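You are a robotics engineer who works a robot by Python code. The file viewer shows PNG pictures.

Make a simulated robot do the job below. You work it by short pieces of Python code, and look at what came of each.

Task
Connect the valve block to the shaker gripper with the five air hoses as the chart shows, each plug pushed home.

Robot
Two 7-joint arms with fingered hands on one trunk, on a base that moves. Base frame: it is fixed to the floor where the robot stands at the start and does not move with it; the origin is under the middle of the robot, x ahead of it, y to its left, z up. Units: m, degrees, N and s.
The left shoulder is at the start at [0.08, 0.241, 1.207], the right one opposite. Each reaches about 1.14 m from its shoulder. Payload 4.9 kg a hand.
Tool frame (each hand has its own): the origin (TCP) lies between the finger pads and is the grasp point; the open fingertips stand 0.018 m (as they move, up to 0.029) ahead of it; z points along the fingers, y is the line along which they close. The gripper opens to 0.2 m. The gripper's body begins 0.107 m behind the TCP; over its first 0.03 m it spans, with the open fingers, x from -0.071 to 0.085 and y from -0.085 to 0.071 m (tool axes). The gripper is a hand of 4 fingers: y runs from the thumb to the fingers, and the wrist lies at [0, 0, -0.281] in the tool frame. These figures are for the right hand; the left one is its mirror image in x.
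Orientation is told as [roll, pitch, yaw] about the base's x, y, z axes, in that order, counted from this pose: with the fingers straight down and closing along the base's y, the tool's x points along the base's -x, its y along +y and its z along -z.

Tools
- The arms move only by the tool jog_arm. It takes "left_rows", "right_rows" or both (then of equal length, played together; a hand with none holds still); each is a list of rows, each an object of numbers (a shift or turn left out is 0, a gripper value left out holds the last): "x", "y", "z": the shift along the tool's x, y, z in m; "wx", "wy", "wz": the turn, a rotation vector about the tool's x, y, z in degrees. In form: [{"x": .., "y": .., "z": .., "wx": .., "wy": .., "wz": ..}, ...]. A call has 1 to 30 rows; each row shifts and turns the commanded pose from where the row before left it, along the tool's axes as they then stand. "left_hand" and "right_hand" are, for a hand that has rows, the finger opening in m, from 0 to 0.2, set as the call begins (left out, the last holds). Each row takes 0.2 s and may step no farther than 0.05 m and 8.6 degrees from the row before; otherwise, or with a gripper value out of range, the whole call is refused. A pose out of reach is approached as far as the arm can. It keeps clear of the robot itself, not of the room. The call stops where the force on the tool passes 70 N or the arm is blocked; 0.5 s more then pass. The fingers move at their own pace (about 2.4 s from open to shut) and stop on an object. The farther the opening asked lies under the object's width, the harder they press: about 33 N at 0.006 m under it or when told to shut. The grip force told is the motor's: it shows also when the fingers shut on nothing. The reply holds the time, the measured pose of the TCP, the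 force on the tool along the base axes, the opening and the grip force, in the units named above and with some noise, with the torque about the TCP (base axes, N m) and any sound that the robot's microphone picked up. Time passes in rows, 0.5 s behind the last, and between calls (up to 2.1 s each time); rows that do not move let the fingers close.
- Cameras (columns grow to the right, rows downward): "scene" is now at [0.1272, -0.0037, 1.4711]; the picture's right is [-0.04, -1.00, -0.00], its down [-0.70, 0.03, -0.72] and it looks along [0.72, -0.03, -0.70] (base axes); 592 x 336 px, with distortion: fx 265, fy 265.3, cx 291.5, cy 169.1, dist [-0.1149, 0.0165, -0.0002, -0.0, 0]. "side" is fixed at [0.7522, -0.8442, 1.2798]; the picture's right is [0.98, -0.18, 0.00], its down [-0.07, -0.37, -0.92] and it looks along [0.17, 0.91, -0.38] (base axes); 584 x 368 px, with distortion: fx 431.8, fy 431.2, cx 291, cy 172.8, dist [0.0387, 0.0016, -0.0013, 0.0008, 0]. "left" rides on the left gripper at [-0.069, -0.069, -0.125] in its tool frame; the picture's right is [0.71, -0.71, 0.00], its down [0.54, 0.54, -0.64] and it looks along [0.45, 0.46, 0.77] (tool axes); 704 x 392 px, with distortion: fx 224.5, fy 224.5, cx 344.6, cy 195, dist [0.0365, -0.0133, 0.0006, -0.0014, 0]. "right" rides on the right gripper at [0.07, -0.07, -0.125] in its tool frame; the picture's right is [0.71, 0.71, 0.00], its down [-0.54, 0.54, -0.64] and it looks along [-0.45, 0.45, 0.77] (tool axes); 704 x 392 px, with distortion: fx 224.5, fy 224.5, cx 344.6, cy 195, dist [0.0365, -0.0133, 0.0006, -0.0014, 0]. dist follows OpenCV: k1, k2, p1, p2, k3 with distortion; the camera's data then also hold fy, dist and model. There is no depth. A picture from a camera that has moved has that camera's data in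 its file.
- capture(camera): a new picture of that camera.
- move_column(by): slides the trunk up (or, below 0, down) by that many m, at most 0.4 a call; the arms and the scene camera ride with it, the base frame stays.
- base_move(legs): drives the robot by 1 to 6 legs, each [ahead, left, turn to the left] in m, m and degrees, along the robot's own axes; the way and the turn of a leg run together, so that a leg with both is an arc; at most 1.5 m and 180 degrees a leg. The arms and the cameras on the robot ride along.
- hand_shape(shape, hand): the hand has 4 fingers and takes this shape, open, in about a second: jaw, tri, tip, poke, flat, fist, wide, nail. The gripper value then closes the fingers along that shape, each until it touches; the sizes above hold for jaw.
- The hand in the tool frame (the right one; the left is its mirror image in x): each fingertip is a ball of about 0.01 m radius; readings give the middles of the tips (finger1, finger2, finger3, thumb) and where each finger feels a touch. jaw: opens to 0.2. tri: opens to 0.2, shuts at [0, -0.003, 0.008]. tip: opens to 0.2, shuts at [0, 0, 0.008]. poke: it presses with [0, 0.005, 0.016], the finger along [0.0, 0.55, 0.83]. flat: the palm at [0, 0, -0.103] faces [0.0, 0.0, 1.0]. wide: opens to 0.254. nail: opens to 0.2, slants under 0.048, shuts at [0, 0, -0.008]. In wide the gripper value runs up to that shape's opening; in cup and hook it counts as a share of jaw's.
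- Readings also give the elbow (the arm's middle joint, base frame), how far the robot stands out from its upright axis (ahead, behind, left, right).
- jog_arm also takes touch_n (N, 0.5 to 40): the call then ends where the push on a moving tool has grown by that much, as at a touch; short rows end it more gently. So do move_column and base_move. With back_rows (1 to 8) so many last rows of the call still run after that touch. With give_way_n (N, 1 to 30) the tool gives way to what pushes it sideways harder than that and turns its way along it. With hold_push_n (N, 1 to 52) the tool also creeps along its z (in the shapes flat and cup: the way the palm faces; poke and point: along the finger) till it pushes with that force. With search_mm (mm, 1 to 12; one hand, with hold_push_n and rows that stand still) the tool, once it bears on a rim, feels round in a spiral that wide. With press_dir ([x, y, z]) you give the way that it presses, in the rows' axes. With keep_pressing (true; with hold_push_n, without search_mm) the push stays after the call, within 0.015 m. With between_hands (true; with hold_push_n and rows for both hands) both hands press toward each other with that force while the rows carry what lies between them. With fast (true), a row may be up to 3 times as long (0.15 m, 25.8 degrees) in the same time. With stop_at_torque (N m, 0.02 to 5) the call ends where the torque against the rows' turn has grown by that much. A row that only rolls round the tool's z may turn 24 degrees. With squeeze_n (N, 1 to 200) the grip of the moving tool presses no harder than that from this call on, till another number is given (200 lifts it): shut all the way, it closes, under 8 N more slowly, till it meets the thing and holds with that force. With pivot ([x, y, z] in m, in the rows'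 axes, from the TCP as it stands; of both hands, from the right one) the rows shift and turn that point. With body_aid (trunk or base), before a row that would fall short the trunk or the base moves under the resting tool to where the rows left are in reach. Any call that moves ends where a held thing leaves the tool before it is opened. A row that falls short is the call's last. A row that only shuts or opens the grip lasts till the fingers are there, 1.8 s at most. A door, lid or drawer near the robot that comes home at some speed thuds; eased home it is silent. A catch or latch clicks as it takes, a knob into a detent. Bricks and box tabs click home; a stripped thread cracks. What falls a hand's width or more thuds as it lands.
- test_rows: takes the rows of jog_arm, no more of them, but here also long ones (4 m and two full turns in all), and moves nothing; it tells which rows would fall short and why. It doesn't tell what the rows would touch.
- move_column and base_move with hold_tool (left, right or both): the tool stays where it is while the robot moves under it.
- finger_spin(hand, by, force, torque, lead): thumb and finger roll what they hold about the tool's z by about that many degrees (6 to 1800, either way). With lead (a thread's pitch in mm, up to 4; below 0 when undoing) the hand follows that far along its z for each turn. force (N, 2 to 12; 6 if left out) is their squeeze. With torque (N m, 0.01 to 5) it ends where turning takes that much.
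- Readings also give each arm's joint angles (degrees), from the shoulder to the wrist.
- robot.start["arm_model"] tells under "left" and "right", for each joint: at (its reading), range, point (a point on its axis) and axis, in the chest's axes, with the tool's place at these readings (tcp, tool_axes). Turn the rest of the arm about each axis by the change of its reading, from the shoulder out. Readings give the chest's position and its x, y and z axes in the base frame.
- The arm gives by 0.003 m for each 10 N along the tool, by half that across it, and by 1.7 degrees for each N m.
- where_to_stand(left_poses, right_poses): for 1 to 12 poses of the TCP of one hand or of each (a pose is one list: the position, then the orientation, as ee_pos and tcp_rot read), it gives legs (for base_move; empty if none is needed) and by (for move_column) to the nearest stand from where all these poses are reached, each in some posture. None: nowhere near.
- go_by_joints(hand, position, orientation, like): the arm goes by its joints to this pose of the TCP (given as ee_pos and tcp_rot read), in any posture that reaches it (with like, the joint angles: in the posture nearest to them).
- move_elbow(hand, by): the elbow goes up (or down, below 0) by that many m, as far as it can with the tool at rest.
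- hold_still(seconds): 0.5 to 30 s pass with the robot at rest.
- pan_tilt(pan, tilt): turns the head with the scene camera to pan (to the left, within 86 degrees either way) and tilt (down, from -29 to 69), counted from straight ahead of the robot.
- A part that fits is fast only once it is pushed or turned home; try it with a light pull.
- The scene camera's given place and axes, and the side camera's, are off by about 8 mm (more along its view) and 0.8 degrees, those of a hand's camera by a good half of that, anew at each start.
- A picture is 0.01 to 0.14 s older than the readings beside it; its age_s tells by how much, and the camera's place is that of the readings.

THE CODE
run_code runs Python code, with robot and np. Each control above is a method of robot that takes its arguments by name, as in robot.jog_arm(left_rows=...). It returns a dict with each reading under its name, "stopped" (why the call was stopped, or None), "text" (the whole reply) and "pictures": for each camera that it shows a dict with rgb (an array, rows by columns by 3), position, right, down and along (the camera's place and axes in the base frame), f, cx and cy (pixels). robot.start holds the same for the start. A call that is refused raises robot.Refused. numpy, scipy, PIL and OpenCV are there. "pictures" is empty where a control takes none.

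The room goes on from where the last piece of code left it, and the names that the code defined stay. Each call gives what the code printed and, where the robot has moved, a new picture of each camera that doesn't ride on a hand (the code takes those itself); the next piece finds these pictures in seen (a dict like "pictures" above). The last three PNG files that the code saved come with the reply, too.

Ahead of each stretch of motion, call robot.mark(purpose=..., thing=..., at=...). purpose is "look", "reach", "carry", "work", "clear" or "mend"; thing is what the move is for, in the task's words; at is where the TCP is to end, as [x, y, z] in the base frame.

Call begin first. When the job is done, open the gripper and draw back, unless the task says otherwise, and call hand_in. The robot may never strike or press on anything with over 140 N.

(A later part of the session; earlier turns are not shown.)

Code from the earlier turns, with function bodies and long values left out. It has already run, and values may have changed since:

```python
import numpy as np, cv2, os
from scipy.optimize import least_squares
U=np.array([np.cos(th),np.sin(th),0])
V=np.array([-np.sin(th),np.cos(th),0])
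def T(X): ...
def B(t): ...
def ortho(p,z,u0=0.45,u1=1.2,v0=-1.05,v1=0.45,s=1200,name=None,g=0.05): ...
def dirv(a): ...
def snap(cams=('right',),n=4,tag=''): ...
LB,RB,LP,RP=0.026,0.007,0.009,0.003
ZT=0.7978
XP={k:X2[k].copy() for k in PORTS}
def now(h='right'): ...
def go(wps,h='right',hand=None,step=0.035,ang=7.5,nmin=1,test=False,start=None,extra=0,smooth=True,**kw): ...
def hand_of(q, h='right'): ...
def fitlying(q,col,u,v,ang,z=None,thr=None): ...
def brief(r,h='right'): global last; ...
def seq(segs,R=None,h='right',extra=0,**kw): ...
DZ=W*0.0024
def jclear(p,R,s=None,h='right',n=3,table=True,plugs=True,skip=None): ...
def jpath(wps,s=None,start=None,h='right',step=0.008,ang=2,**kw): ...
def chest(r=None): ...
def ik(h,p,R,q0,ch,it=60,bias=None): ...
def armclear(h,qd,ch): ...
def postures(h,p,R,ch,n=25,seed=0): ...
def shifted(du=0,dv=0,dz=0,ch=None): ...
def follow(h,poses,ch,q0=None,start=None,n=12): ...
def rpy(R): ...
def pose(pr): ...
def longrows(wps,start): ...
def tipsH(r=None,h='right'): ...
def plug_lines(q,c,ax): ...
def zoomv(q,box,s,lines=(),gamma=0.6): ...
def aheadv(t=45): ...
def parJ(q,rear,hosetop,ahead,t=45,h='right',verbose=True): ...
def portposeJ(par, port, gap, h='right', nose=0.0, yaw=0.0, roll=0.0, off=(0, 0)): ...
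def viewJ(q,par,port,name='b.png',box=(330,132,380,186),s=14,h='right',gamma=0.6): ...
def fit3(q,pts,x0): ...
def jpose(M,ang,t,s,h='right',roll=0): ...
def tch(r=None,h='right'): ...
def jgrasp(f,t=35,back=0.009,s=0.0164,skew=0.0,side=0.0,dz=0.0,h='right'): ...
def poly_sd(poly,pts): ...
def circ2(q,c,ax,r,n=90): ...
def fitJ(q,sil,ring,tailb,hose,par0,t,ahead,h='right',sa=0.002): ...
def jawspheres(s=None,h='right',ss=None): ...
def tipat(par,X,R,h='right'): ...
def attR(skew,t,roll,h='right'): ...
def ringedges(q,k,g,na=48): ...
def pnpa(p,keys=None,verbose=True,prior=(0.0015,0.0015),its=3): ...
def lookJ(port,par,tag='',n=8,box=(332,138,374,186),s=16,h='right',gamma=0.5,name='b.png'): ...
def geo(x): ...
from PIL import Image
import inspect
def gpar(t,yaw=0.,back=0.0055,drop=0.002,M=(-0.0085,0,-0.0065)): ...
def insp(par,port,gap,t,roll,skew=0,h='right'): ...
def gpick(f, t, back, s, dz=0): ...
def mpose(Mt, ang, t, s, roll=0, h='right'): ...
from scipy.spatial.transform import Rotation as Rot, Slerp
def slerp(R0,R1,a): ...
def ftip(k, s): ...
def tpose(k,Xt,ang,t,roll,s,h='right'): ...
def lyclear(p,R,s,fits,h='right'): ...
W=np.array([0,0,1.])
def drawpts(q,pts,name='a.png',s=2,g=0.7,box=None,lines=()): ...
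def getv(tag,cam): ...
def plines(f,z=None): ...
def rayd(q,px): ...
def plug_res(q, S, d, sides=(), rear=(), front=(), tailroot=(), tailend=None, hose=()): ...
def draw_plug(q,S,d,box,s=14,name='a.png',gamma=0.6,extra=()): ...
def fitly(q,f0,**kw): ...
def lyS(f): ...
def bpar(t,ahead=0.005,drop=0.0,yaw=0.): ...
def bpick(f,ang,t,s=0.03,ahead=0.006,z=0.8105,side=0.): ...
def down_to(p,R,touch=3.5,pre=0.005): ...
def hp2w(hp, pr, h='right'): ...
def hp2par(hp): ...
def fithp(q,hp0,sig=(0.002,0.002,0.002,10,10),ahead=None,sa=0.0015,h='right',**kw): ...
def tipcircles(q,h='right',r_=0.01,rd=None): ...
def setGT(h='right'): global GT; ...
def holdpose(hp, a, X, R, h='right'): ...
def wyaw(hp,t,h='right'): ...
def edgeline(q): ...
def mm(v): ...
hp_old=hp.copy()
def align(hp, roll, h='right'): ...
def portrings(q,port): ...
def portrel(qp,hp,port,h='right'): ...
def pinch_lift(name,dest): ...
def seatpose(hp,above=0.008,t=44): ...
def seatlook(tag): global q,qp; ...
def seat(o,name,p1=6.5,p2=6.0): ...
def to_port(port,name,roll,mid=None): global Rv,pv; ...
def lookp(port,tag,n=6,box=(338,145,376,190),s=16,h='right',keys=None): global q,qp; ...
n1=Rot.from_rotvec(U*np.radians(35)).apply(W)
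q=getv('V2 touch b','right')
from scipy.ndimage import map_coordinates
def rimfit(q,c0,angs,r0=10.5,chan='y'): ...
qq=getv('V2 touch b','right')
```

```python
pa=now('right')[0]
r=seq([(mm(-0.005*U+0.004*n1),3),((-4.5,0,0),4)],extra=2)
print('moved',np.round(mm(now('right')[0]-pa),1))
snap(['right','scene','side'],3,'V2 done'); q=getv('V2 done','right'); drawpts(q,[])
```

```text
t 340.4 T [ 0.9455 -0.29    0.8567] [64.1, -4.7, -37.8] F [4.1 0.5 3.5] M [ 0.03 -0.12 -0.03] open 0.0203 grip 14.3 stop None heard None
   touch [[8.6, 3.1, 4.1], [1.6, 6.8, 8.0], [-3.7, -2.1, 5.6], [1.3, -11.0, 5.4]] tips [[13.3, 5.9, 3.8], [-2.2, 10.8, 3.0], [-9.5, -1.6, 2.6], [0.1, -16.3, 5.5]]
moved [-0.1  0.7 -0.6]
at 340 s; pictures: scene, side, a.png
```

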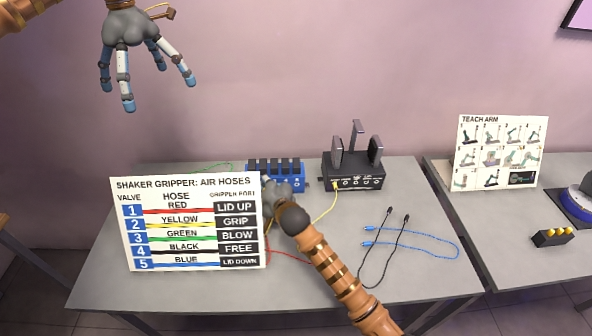

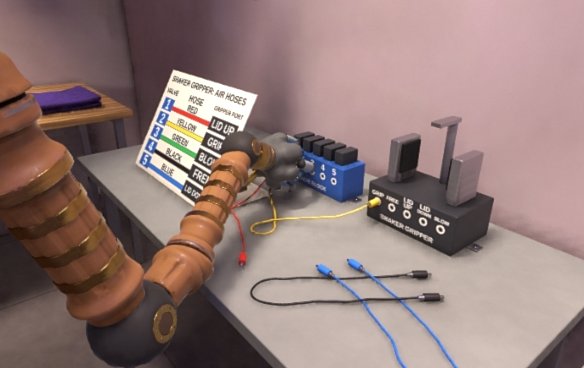

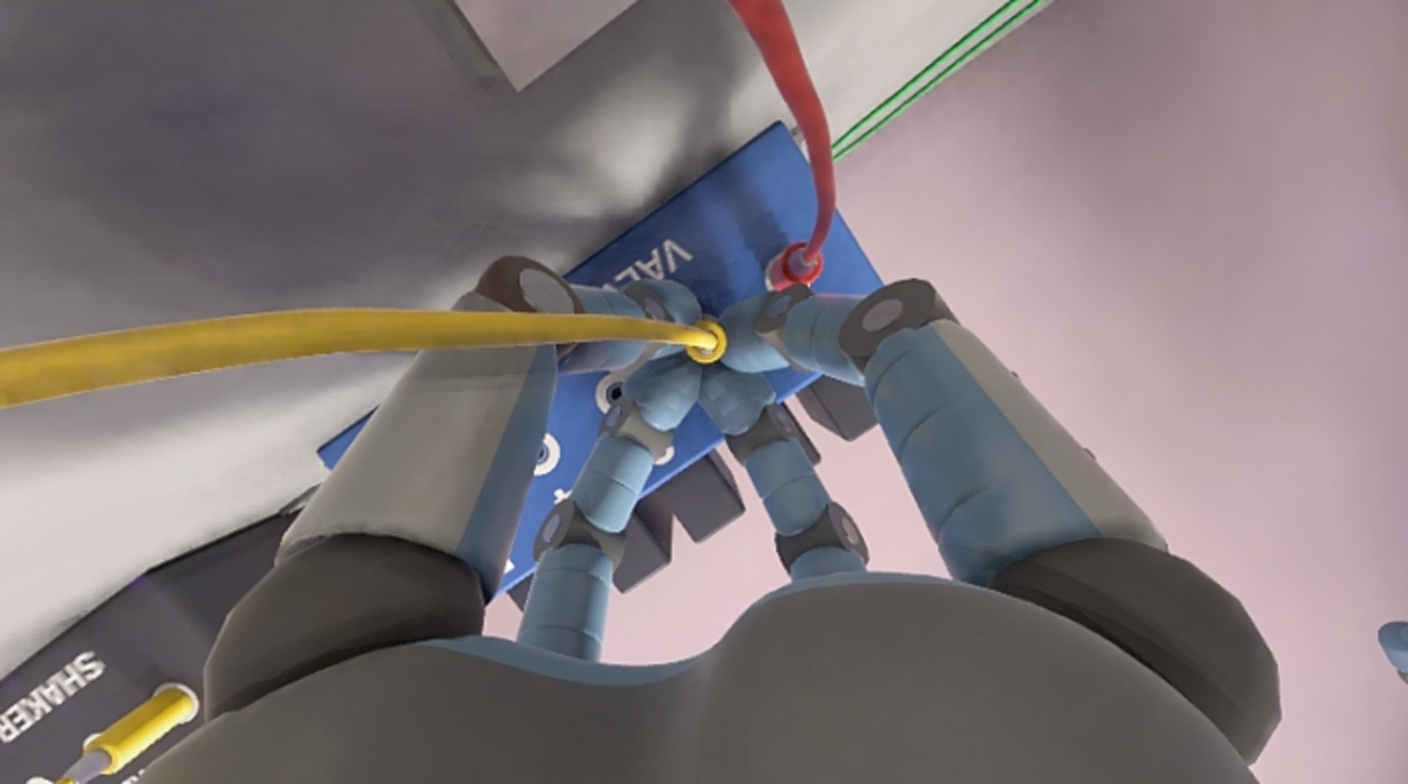

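```python
GTS={'LL':(-4.4,16,-5.5),'UL':(6.9,6.1,-4.2),'UR':(3.8,-8.3,-3.5),'LR':(-10.5,-11.3,-7.3)}
HPS=np.array([-0.0136,0.0043,-0.007,-9.3,-48.])
GT=dict(GTS)
DONE=['G1','V1','V2','V4','V5']
for roll in [0,5,10,15,20,25]:
    R=align(HPS,roll); print('V3',roll,[jclear(*holdpose(HPS,LB+LP,XP['V3']+DZ-g*U,R),None,n=2) for g in (0.008,-0.008)])
DONE=['G1','V1','V2']
snap(['scene','side'],8,'all')
qs=getv('all','side'); qc=getv('all','scene')
a=ortho(qs,ZT+0.004,0.52,1.0,-0.97,-0.25,s=1500,name='a.png')
a=ortho(qc,ZT+0.004,0.52,1.17,-0.97,0.3,s=1000,name='b.png')
```

```text
V3 0 [[(7.5, 'plugV4', 'LR2'), (8.2, 'chart', 'wrist')], [(-2.2, 'plugV4', 'LR1'), (4.7, 'valve', 'UR1')]]
V3 5 [[(7.3, 'plugV4', 'LR2'), (14.7, 'plugV2', 'LL2')], [(-2.6, 'plugV4', 'LR1'), (4.7, 'valve', 'UR1')]]
V3 10 [[(7.4, 'plugV4', 'LR2'), (15.9, 'plugV2', 'LL2')], [(-2.3, 'plugV4', 'LR1'), (4.7, 'valve', 'UR1')]]
V3 15 [[(7.8, 'plugV4', 'LR2'), (17.1, 'plugV2', 'LL2')], [(-1.3, 'plugV4', 'LR1'), (4.7, 'valve', 'UR1')]]
V3 20 [[(6.4, 'plugV4', 'UR2'), (18.4, 'plugV2', 'LL2')], [(0.2, 'plugV4', 'LR1'), (4.7, 'valve', 'UR1')]]
V3 25 [[(3.7, 'plugV4', 'UR2'), (19.8, 'plugV2', 'LL2')], [(2.1, 'plugV4', 'LR1'), (4.7, 'valve', 'UR1')]]
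at 340 s; pictures: a.png, b.png
```

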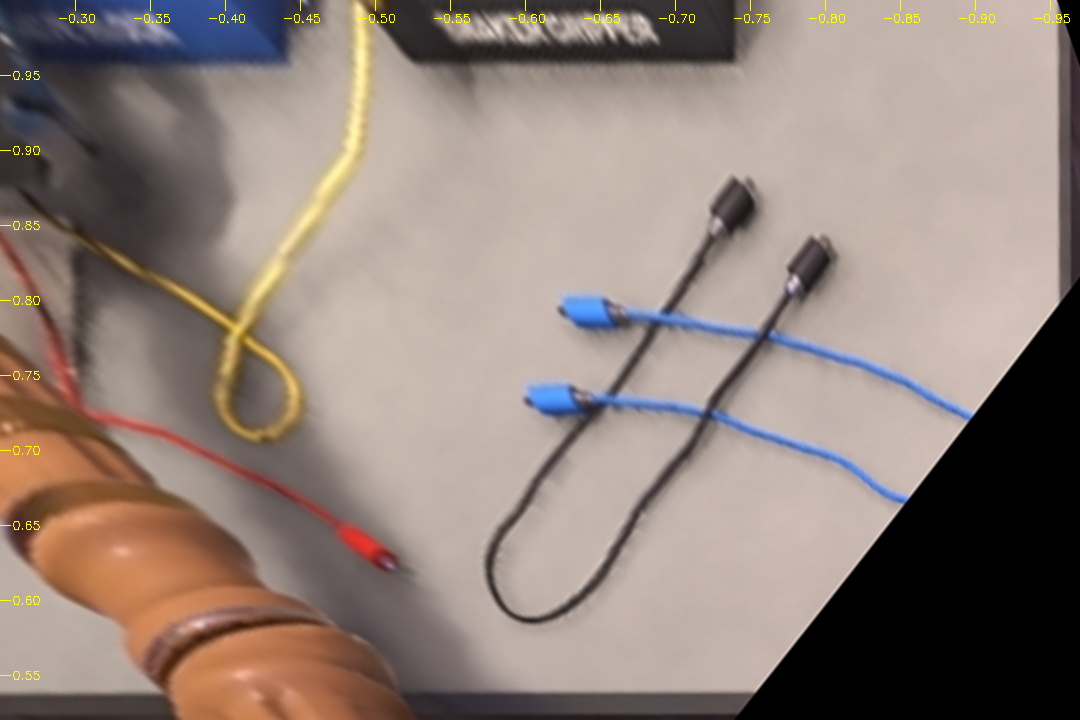

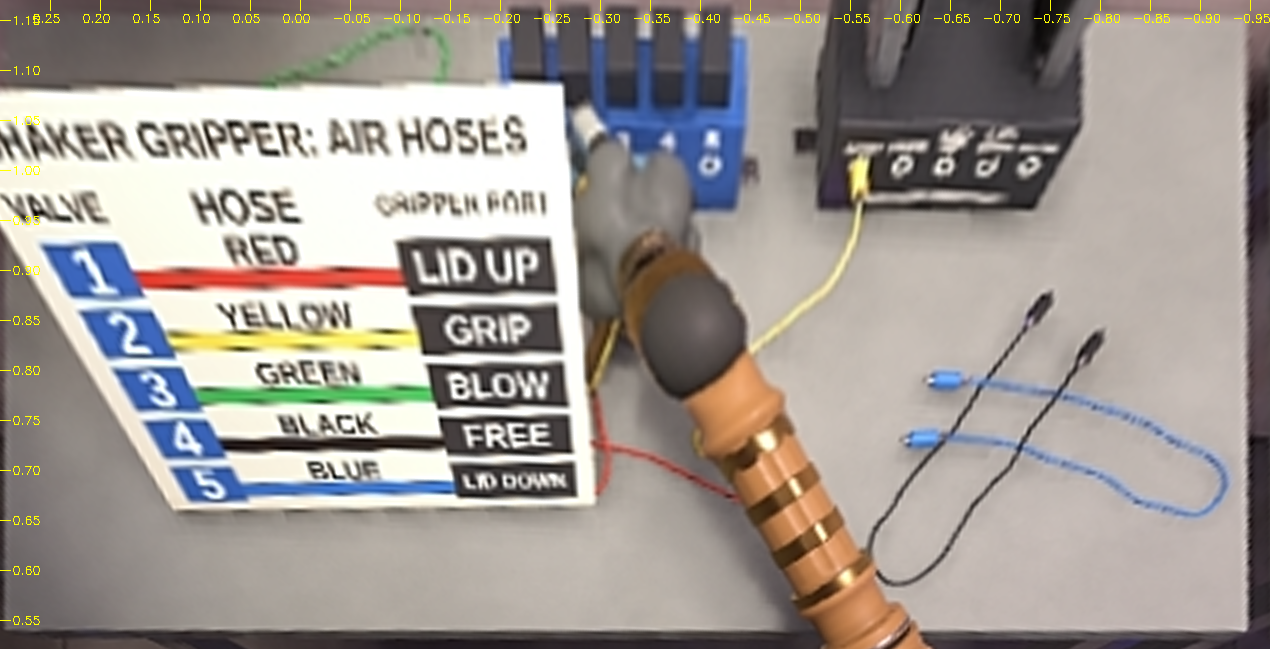

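```python
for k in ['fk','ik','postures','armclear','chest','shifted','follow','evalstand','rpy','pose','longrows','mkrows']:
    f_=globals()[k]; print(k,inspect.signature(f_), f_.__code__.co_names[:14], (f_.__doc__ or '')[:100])
am=robot.start['arm_model']['right']
print({k:(v if k!='joints' else None) for k,v in am.items()} if isinstance(am,dict) else am)
print(am['joints'] if isinstance(am,dict) and 'joints' in am else '')
print(last['stands out'],last['robot x, y, heading'],last['chest position'],last['trunk travel left (down, up)'])
```

```text
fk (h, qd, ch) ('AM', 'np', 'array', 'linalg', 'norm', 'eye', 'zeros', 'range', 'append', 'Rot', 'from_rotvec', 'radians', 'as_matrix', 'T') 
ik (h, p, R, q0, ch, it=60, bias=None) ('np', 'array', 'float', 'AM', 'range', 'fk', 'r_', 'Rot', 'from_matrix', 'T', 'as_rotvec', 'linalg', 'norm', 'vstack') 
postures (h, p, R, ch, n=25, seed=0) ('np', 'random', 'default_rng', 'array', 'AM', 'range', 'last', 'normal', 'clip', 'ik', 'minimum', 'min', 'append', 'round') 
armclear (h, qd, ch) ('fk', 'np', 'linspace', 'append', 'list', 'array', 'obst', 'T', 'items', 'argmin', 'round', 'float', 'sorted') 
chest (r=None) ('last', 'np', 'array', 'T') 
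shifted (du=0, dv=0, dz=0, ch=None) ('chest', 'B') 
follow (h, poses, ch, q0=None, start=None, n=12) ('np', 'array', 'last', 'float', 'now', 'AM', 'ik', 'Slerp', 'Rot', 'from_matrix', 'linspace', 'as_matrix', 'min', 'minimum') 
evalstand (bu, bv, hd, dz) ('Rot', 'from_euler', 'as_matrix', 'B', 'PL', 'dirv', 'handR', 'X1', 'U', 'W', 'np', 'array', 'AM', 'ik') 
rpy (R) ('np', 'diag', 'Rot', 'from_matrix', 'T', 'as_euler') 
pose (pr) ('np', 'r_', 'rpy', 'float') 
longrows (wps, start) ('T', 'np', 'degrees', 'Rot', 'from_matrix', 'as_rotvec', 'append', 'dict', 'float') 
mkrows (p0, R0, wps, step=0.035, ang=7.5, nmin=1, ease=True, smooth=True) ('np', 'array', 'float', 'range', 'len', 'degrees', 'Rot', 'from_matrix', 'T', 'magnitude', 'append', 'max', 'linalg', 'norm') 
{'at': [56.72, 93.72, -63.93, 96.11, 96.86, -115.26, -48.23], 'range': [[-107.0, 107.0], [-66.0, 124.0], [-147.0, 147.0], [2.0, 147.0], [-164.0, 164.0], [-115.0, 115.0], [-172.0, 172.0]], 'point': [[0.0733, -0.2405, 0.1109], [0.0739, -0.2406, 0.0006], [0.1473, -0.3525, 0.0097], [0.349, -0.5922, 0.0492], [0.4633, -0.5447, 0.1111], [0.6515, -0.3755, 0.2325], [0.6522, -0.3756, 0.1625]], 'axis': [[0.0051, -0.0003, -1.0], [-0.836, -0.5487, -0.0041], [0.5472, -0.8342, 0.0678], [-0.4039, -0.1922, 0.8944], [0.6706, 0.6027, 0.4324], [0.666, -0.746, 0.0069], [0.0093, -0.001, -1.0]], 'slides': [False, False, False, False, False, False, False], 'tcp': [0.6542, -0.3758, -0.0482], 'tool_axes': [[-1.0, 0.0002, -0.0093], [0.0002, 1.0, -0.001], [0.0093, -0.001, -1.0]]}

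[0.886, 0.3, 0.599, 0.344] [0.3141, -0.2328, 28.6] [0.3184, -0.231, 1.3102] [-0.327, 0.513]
at 340 s; pictures: none, as the robot has not moved
```

```python
Rg_=align(HPS,10)
PO={'gB':bpick((0.975,0.13,108),112,36),'gA':bpick((1.037,0.155,108),112,36),'rA':bpick((0.635,-0.493,-123),-118,36),
    'kB':bpick((0.822,-0.79,-36),-31,36),'kA':bpick((0.862,-0.738,-36),-31,36),'bB':bpick((0.792,-0.643,88),92,36),'bA':bpick((0.733,-0.618,90),94,36),
    'seat':seatpose(hp_old),'V3':holdpose(HPS,LB+LP,XP['V3'],align(HPS,22)),'G2':holdpose(HPS,LB+LP,XP['G2'],Rg_),'G5':holdpose(HPS,LB+LP,XP['G5'],Rg_)}
for k,(p,R) in PO.items(): print(k,jclear(p,R,0.03 if k[0] in 'grkb' else None,n=2,table=False))
x=postures('right',*PO['rA'],chest()); print(len(x),x[0] if x else None)
print(armclear('right',last['right_joint angles'],chest()))
```

```text
gB [(72.5, 'wall', 'wristball'), (77.5, 'foot', 'UL2')]
gA [(10.5, 'wall', 'wristball'), (138.1, 'foot', 'UL1')]
rA [(28.6, 'chart', 'cam'), (64.1, 'foot', 'cam')]
kB [(95.0, 'base', 'UL1'), (135.6, 'jawR', 'UL0')]
kA [(50.8, 'base', 'UL1'), (89.2, 'jawR', 'UL1')]
bB [(103.4, 'base', 'palm'), (107.8, 'plugG1', 'UR1')]
bA [(148.1, 'plugG1', 'UR1'), (158.9, 'base', 'palm')]
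seat [(11.0, 'jawL', 'UR0'), (12.5, 'valve', 'LR2')]
V3 [(12.7, 'valve', 'UR1'), (15.6, 'plugV2', 'LL2')]
G2 [(12.2, 'plugG1', 'LL2'), (12.7, 'base', 'UR1')]
G5 [(12.8, 'base', 'UR1'), (51.5, 'jawR', 'UL2')]
24 (1, [-85, 40, 83, 105, -79, -114, 51], [(43, 'chart', 'fore'), (89, 'gusset-0.2', 'fore')], array([ 0.31, -0.31,  0.97]))
([(52, 'chart', 'fore'), (72, 'table', 'fore')], array([ 0.38, -0.62,  0.88]))
at 340 s; pictures: none, as the robot has not moved
```

```python
import time
t0=time.time()
def bestpost(k,ch,n=14):
    x=postures('right',*PO[k],ch,n=n)
    x=[y for y in x if abs(y[1][0])<100]
    if not x: return None
    y=max(x,key=lambda y:min(y[0],y[2][0][0]/2.)); return (y[0],y[2][0][:2],y[1],np.round(y[3],2).tolist())
for du,dv,dz in [(0,0,0),(0.03,0.35,0.1),(0.03,0.45,0.15),(0.03,0.55,0.2)]:
    ch=shifted(du,dv,dz); print('--',du,dv,dz)
    for k in (['rA','kB','bB','bA','G5'] if dv==0 else ['gB','gA','seat','V3','G5']):
        print(k,bestpost(k,ch))
print(time.time()-t0)
```

```text
-- 0 0 0
rA (8, (43, 'chart'), [94, -46, -91, 105, -84, -107, 50], [0.31, -0.27, 1.0])
kB (29, (208, 'table'), [76, 69, -113, 118, 24, -77, 42], [0.38, -0.98, 1.14])
bB (37, (187, 'jawR'), [70, 70, -103, 94, 104, -65, -119], [0.43, -0.97, 1.15])
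bA (33, (208, 'table'), [74, 73, -110, 104, 103, -60, -116], [0.4, -0.99, 1.17])
G5 (40, (103, 'table'), [67, 18, -56, 107, 32, -69, -51], [0.34, -0.73, 0.89])
-- 0.03 0.35 0.1
gB None
gA None
seat (41, (181, 'table'), [66, 30, -47, 73, 83, -68, -70], [0.4, -0.46, 1.04])
V3 (47, (92, 'chart'), [46, 4, -26, 100, 40, -64, -66], [0.34, -0.28, 0.97])
G5 (47, (194, 'table'), [60, 33, -19, 61, 55, -68, -98], [0.43, -0.48, 1.06])
-- 0.03 0.45 0.15
gB None
gA None
seat (44, (183, 'jawR'), [63, 41, -45, 47, 96, -70, -89], [0.45, -0.41, 1.14])
V3 (48, (91, 'chart'), [59, 11, -31, 86, 50, -63, -78], [0.36, -0.23, 1.03])
G5 None
-- 0.03 0.55 0.2
gB None
gA None
seat None
V3 (53, (88, 'chart'), [53, 19, -19, 67, 58, -62, -93], [0.4, -0.18, 1.1])
G5 None
14.50665283203125
at 340 s; pictures: none, as the robot has not moved
```

```python
ch0=chest(); print(type(ch0),[np.shape(x) for x in ch0])
bxy=np.r_[last['robot x, y, heading'][:2],0]; print(T(bxy))
def stand(du,dv,dh,dz):
    Rz=Rot.from_euler('z',dh,degrees=True).as_matrix()
    return (bxy+du*U+dv*V+dz*W+Rz@(ch0[0]-bxy),Rz@ch0[1])
print(np.allclose(stand(0.03,0.35,0,0.1)[0],shifted(0.03,0.35,0.1)[0]),np.allclose(stand(0.03,0.35,0,0.1)[1],shifted(0.03,0.35,0.1)[1]))
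t0=time.time()
for st in [(0.05,0.25,35,0.0),(0.05,0.25,35,0.1),(0.05,0.35,35,0.1),(0.05,0.2,50,0.05),(0.12,0.3,25,0.1),(0.12,0.2,35,0.05)]:
    ch=stand(*st); print('--',st)
    for k in ['gB','gA','seat','V3']:
        print('  ',k,bestpost(k,ch,n=10))
print(time.time()-t0)
```

```text
<class 'tuple'> [(3,), (3, 3)]
[ 0.1656 -0.3542  0.    ]
True True
-- (0.05, 0.25, 35, 0.0)
   gB (45, (37, 'chart'), [56, 72, -102, 81, -74, 55, 73], [0.83, -0.37, 1.17])
   gA (16, (18, 'wall'), [39, 90, -131, 65, -23, 43, 45], [0.87, -0.25, 1.29])
   seat (10, (24, 'table'), [97, 12, -18, 105, 70, -95, -59], [0.49, -0.37, 0.88])
   V3 (19, (66, 'table'), [61, -10, 3, 128, 41, -81, -62], [0.39, -0.24, 0.86])
-- (0.05, 0.25, 35, 0.1)
   gB (43, (61, 'chart'), [53, 65, -104, 71, 105, -52, -115], [0.81, -0.34, 1.21])
   gA (49, (18, 'wall'), [42, 56, -79, 52, 93, -66, -123], [0.8, -0.26, 1.17])
   seat (19, (110, 'table'), [65, 9, 18, 94, 64, -96, -74], [0.51, -0.32, 0.98])
   V3 (30, (90, 'chart'), [53, -14, 9, 117, 44, -68, -71], [0.36, -0.24, 0.97])
-- (0.05, 0.35, 35, 0.1)
   gB (39, (58, 'chart'), [64, 66, -108, 77, 107, -53, -120], [0.79, -0.32, 1.22])
   gA (46, (18, 'wall'), [55, 55, -84, 61, 93, -69, -125], [0.78, -0.24, 1.16])
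   seat (11, (101, 'chart'), [71, 20, 24, 81, 59, -104, -82], [0.56, -0.28, 1.0])
   V3 (37, (80, 'chart'), [56, -6, 19, 110, 50, -78, -80], [0.41, -0.17, 0.96])
-- (0.05, 0.2, 50, 0.05)
   gB (36, (79, 'wall'), [71, 73, -110, 83, -72, 46, 72], [0.86, -0.36, 1.21])
   gA (42, (18, 'wall'), [65, 65, -96, 68, 103, -58, -114], [0.85, -0.31, 1.17])
   seat (9, (60, 'table'), [57, 11, 49, 102, 61, -106, -71], [0.56, -0.29, 0.93])
   V3 (22, (92, 'chart'), [25, -24, 43, 125, 48, -62, -55], [0.33, -0.34, 0.94])
-- (0.12, 0.3, 25, 0.1)
   gB (40, (70, 'chart'), [48, 64, -107, 80, 101, -50, -110], [0.84, -0.36, 1.21])
   gA (51, (18, 'chart'), [40, 55, -86, 65, 91, -64, -117], [0.82, -0.29, 1.16])
   seat (16, (104, 'table'), [66, 7, 11, 97, 66, -99, -75], [0.53, -0.31, 0.97])
   V3 (27, (86, 'chart'), [51, -17, 7, 120, 47, -72, -76], [0.38, -0.2, 0.97])
-- (0.12, 0.2, 35, 0.05)
   gB (36, (79, 'wall'), [51, 73, -111, 85, -76, 43, 81], [0.91, -0.39, 1.21])
   gA (39, (18, 'wall'), [44, 73, -108, 71, -67, 47, 70], [0.91, -0.33, 1.22])
   seat (17, (48, 'table'), [59, -1, 24, 112, 68, -98, -65], [0.51, -0.33, 0.91])
   V3 (15, (92, 'chart'), [47, -24, 11, 132, 42, -68, -63], [0.34, -0.28, 0.94])
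9.658844470977783
at 340 s; pictures: none, as the robot has not moved
```

```python
def nbclear(p,R,ports,s=None,h='right',L=0.027):
    c,nm=jawspheres(s,h); Pw=np.array([T(p+R@x[:3]-DZ) for x in c]); out=[]
    for k in ports:
        X=T(XP[k]); rad=np.hypot(Pw[:,1]-X[1],Pw[:,2]-X[2])-RB; ax=(X[0]-L)-Pw[:,0]
        dist=np.where((rad>0)&(ax>0),np.hypot(rad,ax),np.maximum(rad,ax))-c[:,3]; i=np.argmin(dist); out.append((k,round(dist[i]*1000,1),nm[i]))
    return out
GT=dict(GTS)
for roll in [5,10,15,20,25]:
    R=align(HPS,roll); p,R=holdpose(HPS,LB+LP,XP['V3']+DZ+0.008*U,R); print(roll,nbclear(p,R,['V2','V4']),nbclear(p-0.006*U,R,['V2','V4'],s=0.019))
GT={'LL':(-5,13,-4),'UL':(9,6,-3),'UR':(6,-9,-3),'LR':(-11.4,-11.5,-6)}; hc=np.array([-0.011,0,0.002,0,-58.])
for roll in [10,15,20,25]:
    R=align(hc,roll); p,R=holdpose(hc,LB+LP,XP['V3']+DZ+0.008*U,R); print('cage',roll,nbclear(p,R,['V2','V4']),jclear(p-0.015*U,R,None,n=2))
```

```text
5 [('V2', np.float64(9.7), 'LL2'), ('V4', np.float64(1.2), 'LR2')] [('V2', np.float64(11.3), 'LL2'), ('V4', np.float64(2.8), 'LR2')]
10 [('V2', np.float64(10.9), 'LL2'), ('V4', np.float64(1.3), 'LR2')] [('V2', np.float64(10.9), 'LL2'), ('V4', np.float64(4.0), 'LR2')]
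15 [('V2', np.float64(12.3), 'LL2'), ('V4', np.float64(1.7), 'LR2')] [('V2', np.float64(10.8), 'LL2'), ('V4', np.float64(5.2), 'UR2')]
20 [('V2', np.float64(13.7), 'LL2'), ('V4', np.float64(2.5), 'LR2')] [('V2', np.float64(10.8), 'LL2'), ('V4', np.float64(2.5), 'UR2')]
25 [('V2', np.float64(15.2), 'LL2'), ('V4', np.float64(2.4), 'UR2')] [('V2', np.float64(10.9), 'LL2'), ('V4', np.float64(-0.3), 'UR2')]
cage 10 [('V2', np.float64(2.8), 'LL2'), ('V4', np.float64(7.6), 'LR2')] [(8.2, 'plugV2', 'LL2'), (8.3, 'chart', 'wrist')]
cage 15 [('V2', np.float64(3.5), 'LL2'), ('V4', np.float64(8.0), 'UR2')] [(8.7, 'plugV2', 'LL2'), (16.9, 'valve', 'UL2')]
cage 20 [('V2', np.float64(4.4), 'LL2'), ('V4', np.float64(5.1), 'UR2')] [(9.6, 'plugV2', 'LL2'), (16.9, 'valve', 'UL2')]
cage 25 [('V2', np.float64(5.6), 'LL2'), ('V4', np.float64(2.2), 'UR2')] [(10.7, 'plugV2', 'LL2'), (16.1, 'table', 'LR0')]
at 340 s; pictures: none, as the robot has not moved
```

```python
fk_={'kB':fitlying(qs,'k',0.822,-0.79,-36),'kA':fitlying(qs,'k',0.862,-0.738,-36)}
print({k:np.round(v,4) for k,v in fk_.items()})
fb=fk_['kB']
pk,Rk=bpick(fb,fb[2]+4,37,0.03)
p1,R1=now('right')
pa=p1-0.015*U+0.003*n1
w=[(pa+0.018*n1-0.004*U,R1),(B([0.895,-0.37,0.925]),slerp(R1,Rk,0.3)),(B([0.84,-0.66,0.915]),slerp(R1,Rk,0.85)),(pk+0.04*W-0.012*dirv(fb[2]),Rk),(pk+0.016*W-0.004*dirv(fb[2]),Rk)]
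print(jpath(w,0.03,start=(pa,R1)))
go(w,test=True,step=0.035,ang=7)
print(follow('right',w,chest()))
```

```text
{'kB': array([  0.8191,  -0.7928, -38.2631]), 'kA': array([  0.8565,  -0.7418, -43.6113])}
[(0.9, 'valve', 'UR2', 0.01), (1.0, 'chart', 'cam', 0.11), (2.5, 'plugV1', 'LL2', 0.01), (8.1, 'table', 'LR2', 1.0), (15.7, 'sol2', 'UL2', 0.01)]
18 every row is in reach
right fingertips at the last pose, as now bent (base frame): [[1.089, -0.293, 0.836], [1.098, -0.302, 0.845], [1.094, -0.316, 0.843], [1.082, -0.317, 0.831]]
[(np.float64(0.0), 40, [29, 12, -61, 107, -5, -50, 12], [(73, 'chart', 'fore'), (79, 'table', 'fore')], array([ 0.36, -0.62,  0.88])), (np.float64(0.1), 29, [28, 16, -59, 118, -8, -77, 13], [(100, 'table', 'fore'), (125, 'chart', 'fore')], array([ 0.39, -0.63,  0.89])), (np.float64(0.0), 15, [47, 13, -52, 126, -8, -100, -9], [(119, 'table', 'fore'), (282, 'chart', 'fore')], array([ 0.36, -0.66,  0.88])), (np.float64(0.1), 16, [57, 8, -48, 123, -10, -94, -22], [(122, 'table', 'fore'), (300, 'jawR', 'fore')], array([ 0.32, -0.65,  0.87])), (np.float64(0.0), 21, [58, 6, -47, 120, -10, -90, -23], [(114, 'table', 'fore'), (287, 'jawR', 'fore')], array([ 0.31, -0.64,  0.87]))]
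at 340 s; pictures: scene, side
```

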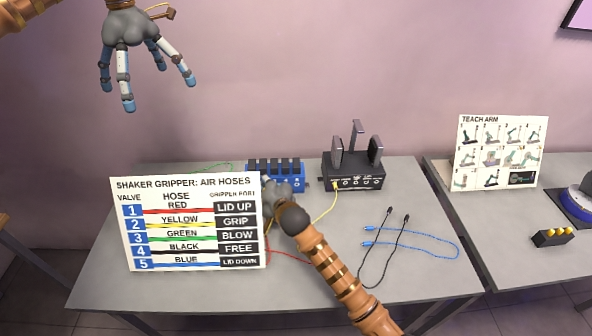

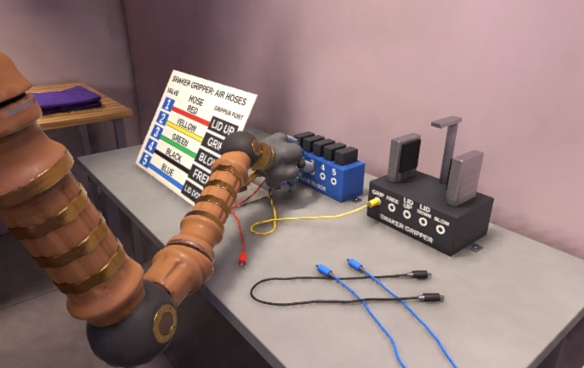

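```python
def release(name,port,n1,back=0.015):
    p1,R1=now('right')
    robot.mark(purpose='clear',thing='%s hose plug in %s'%(name,port),at=(p1-back*U).tolist())
    return seq([(mm(-0.005*U),1),(mm(-(back-0.005)*U+0.003*n1),2)],right_hand=0.0215,squeeze_n=14)
w=[(pa+0.018*n1-0.004*U,R1),(B([0.915,-0.36,0.905]),slerp(R1,Rk,0.05)),(B([0.89,-0.50,0.925]),slerp(R1,Rk,0.4)),(B([0.84,-0.68,0.91]),slerp(R1,Rk,0.88)),(pk+0.04*W-0.012*dirv(fb[2]),Rk),(pk+0.016*W-0.004*dirv(fb[2]),Rk)]
print(jpath(w,0.03,start=(pa,R1)))
r=release('yellow','valve port 2',n1)
robot.mark(purpose='reach',thing='black hose plug',at=pk.tolist())
r=go(w,hand=0.03,step=0.035,ang=7,extra=1)
snap(['right'],3,'kB over'); q=getv('kB over','right')
draw_plug(q,*lyS(fb),(325,110,380,170),s=12,gamma=0.5)
```

```text
[(1.1, 'valve', 'UR2', 0.01), (2.6, 'plugV1', 'LL2', 0.01), (8.1, 'table', 'LL2', 1.0), (14.5, 'chart', 'palm', 0.06), (15.8, 'plugV2', 'LR2', 0.03)]
t 341.5 T [ 0.927  -0.2919  0.8595] [63.6, -4.5, -37.6] F [-0.  -0.2 -0.3] M [-0.01 -0.03 -0.01] open 0.0205 grip 0.2 stop None heard None
   touch [None, None, None, [2.0, -10.3, 6.6]] tips [[14.3, 5.3, 5.5], [-2.6, 11.0, 2.0], [-11.3, -2.1, 4.0], [-1.1, -17.9, 6.8]]
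t 345.3 stop None | T [ 0.8144 -0.7884  0.8416] rpy [28.1, -25.1, -57.4] F [0.  0.4 0.5] M [-0.01  0.   -0.01] open 0.0301 grip 0.0 q [59.1, 5.8, -48.7, 120.8, -10.6, -90.4, -22.9] elb [ 0.31 -0.64  0.86] {"right joints allow a turn about the tool's z of": [190.0, -260.0]}
 settled [ 0.8132 -0.7896  0.8436] err [-0.4 -1.4  0.5] [-0.12 -0.17 -0.09]
at 345 s; pictures: scene, side, a.png
```

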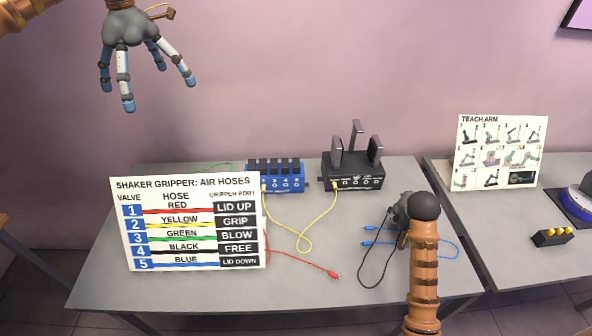

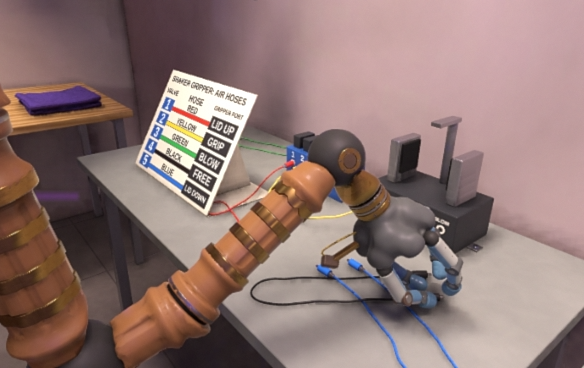

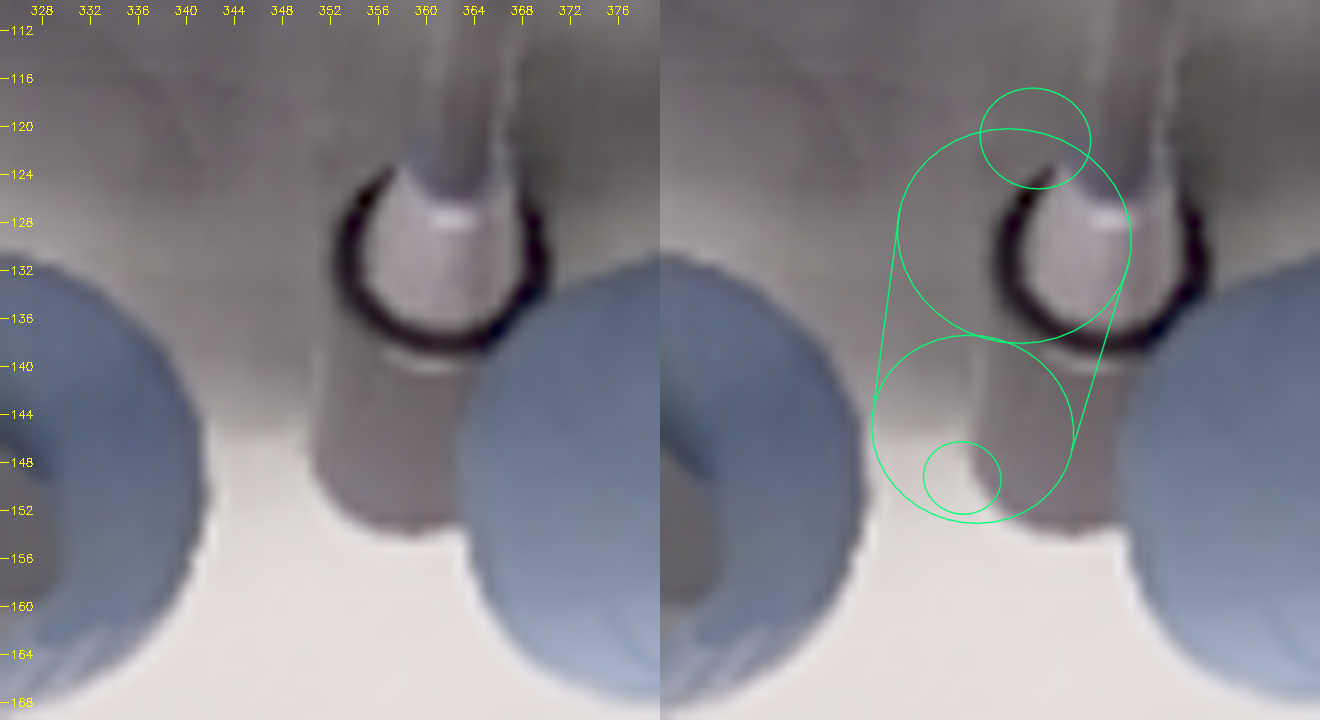

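```python
fb=fitly(q,fb,sides=[(351.6,137),(350.5,146)],rear=[(352.3,131),(354,125.7),(354.5,136.3),(361.5,139.6),(370.5,131.5),(369.5,126.5)],front=[(351.3,150.3),(355,153.5),(359.5,154.3),(363,153.5)],tailroot=[(354.7,131),(361.5,137.2),(368,131)],tailend=(362.5,123.5))
draw_plug(q,*lyS(fb),(325,110,380,170),s=12,gamma=0.5)
pk,Rk=bpick(fb,fb[2]+4,37,0.03); print(T(pk))
drawpts(q,[],name='b.png')
```

```text
fit [  0.825   -0.7893 -35.0606] res [-0.32 -0.04 -0.21  0.26 -0.48 -0.37 -0.24  0.48  0.45  0.3   0.2   0.35  0.23  0.11  0.01  0.31 -0.23]
[ 0.8225 -0.7872  0.8271]
at 345 s; pictures: a.png, b.png
```

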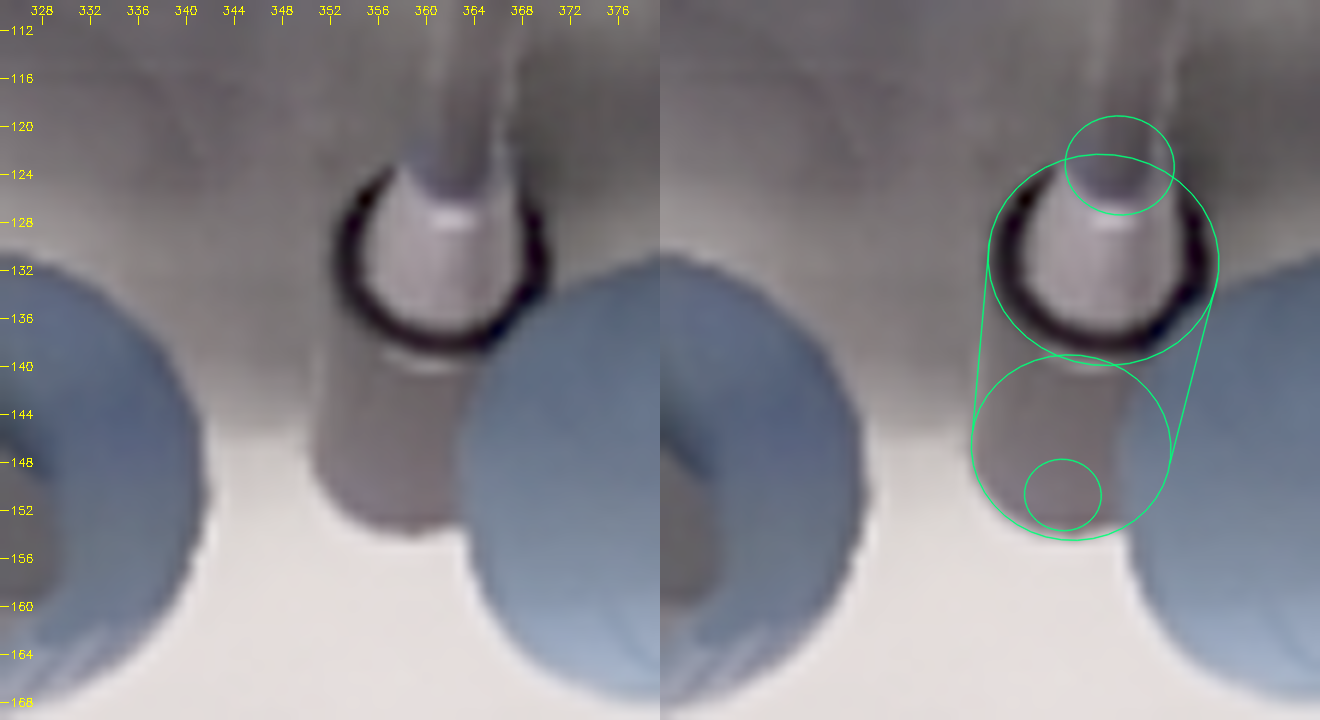

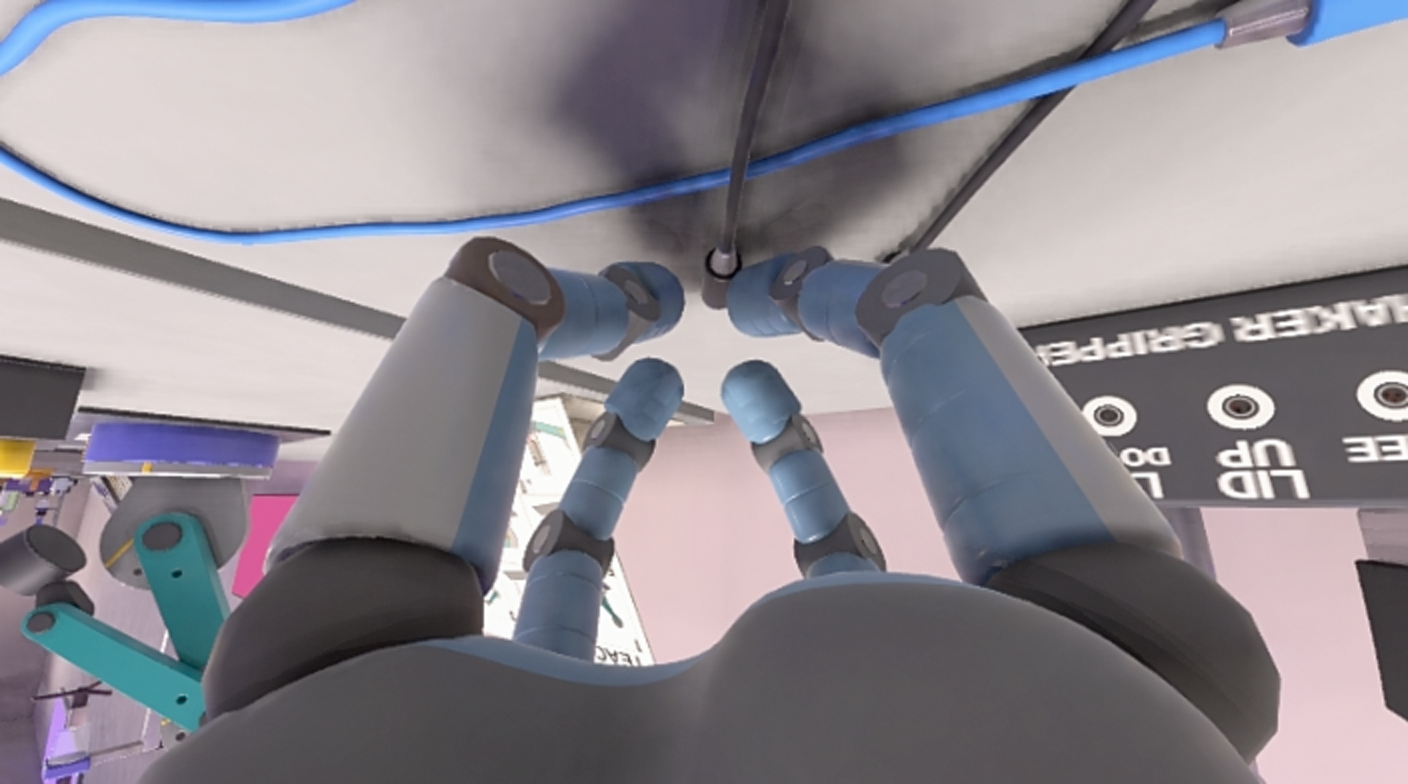

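```python
def descend(pk,Rk,f,tag,gamma=0.6):
    global q
    r=go([(pk+0.0075*W,Rk)],step=0.006,ang=3)
    p1,R1=now('right'); dl=mm(pk-p1)
    r=seq([((dl[0]*0.7,dl[1]*0.7,-2),1),((0,0,-10),6)],touch_n=3.5)
    print(np.round(tipsH(),1).tolist(),tch())
    snap(['right'],2,tag); q=getv(tag,'right'); draw_plug(q,*lyS(f),(325,120,380,180),s=12,gamma=gamma)
descend(pk,Rk,fb,'kB down',0.5)
```

```text
t 346.4 stop None | T [ 0.8235 -0.7856  0.8329] rpy [27.7, -25.1, -53.8] F [0.7 0.7 0.5] M [ 0.04 -0.02 -0.01] open 0.0301 grip 0.1 q [59.3, 6.1, -48.5, 119.2, -8.0, -88.5, -25.8] elb [ 0.31 -0.65  0.87] {"right joints allow a turn about the tool's z of": [200.0, -260.0]}
 settled [ 0.8233 -0.7849  0.8329] err [ 0.9  2.3 -1.6] [0.07 0.08 0.16]
t 347.9 T [ 0.823  -0.7877  0.8284] [27.8, -25.1, -53.8] F [ 0.4 -0.   2.4] M [-0.03  0.04  0.  ] open 0.0295 grip 0.0 stop stopped in row 5 (right hand): the force on the tool changed by as much as was asked; the commanded pose now lies on the row's line, as far along as the tool got heard None
   touch [None, None, None, [5.9, -24.1, 18.9]] tips [[25.0, 0.1, 7.9], [-0.3, 24.6, 8.0], [-24.0, -0.1, 7.8], [-0.2, -23.3, 7.6]]
[[-17.6, 17.7, -7.9], [17.6, 17.2, -8.0], [16.9, -17.0, -7.8], [-16.3, -16.6, -7.6]] [None, None, None, [-21.2, -12.9, -18.9]]
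at 348 s; pictures: scene, side, a.png
```

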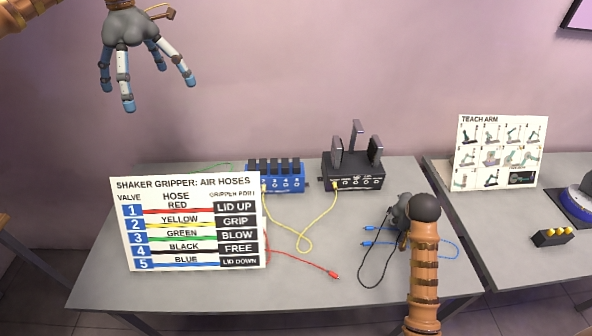

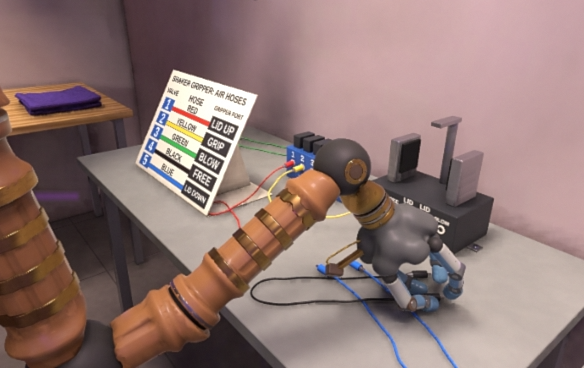

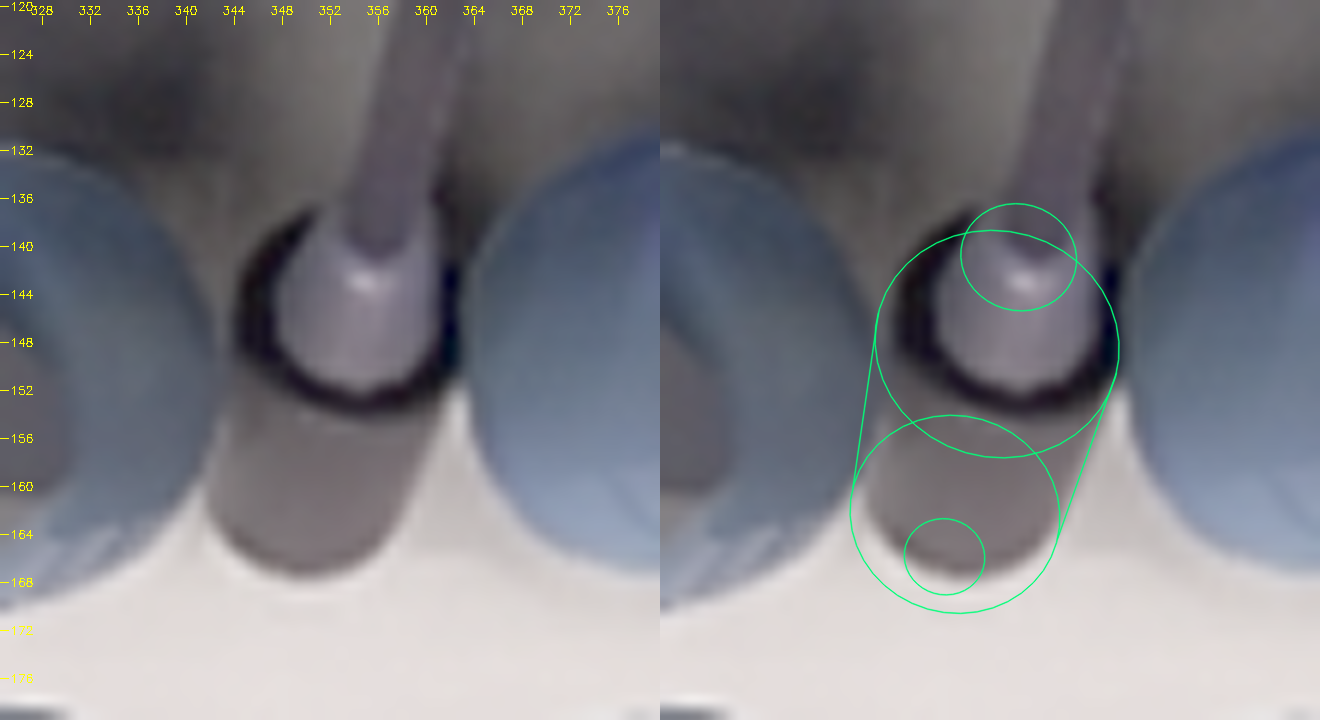

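```python
r=pinch_lift('black','gripper port FREE')
snap(['right'],3,'kB lifted'); q=getv('kB lifted','right')
draw_plug(q,*hp2w(hp_old,hand_of(q,'right')),(330,130,378,182),s=14,gamma=0.5)
```

```text
t 349.5 T [ 0.8213 -0.7871  0.8205] [27.8, -25.3, -53.8] F [-2.5 -1.3  9. ] M [-0.02  0.07 -0.02] open 0.0219 grip 10.3 stop None heard None
   touch [[13.0, 1.3, 6.7], None, None, [4.4, -9.5, 9.1]] tips [[17.0, 6.6, 6.5], [1.1, 10.7, 2.7], [-8.7, -0.2, 2.1], [-0.2, -12.4, 4.0]]
[[-7.4, 16.7, -6.5], [6.8, 8.3, -2.7], [6.0, -6.3, -2.1], [-8.6, -8.9, -4.0]] [[-8.3, 10.1, -6.7], None, None, [-9.8, -3.6, -9.1]]
t 351.1 T [ 0.824  -0.788   0.8356] [27.8, -25.1, -53.7] F [-1.2 -0.1  0.2] M [-0.   -0.04  0.03] open 0.0192 grip 6.5 stop None heard None
   touch [[13.8, -1.6, 8.0], None, None, [5.4, -12.4, 8.8]] tips [[16.7, 4.3, 6.5], [-0.2, 12.7, 4.1], [-10.7, -0.8, 4.3], [0.6, -17.3, 6.4]]
[[-8.8, 14.8, -6.5], [9.1, 8.8, -4.1], [7.0, -8.1, -4.3], [-12.7, -11.8, -6.4]] [[-10.9, 8.6, -8.0], None, None, [-12.6, -4.9, -8.8]]
at 351 s; pictures: scene, side, a.png
```

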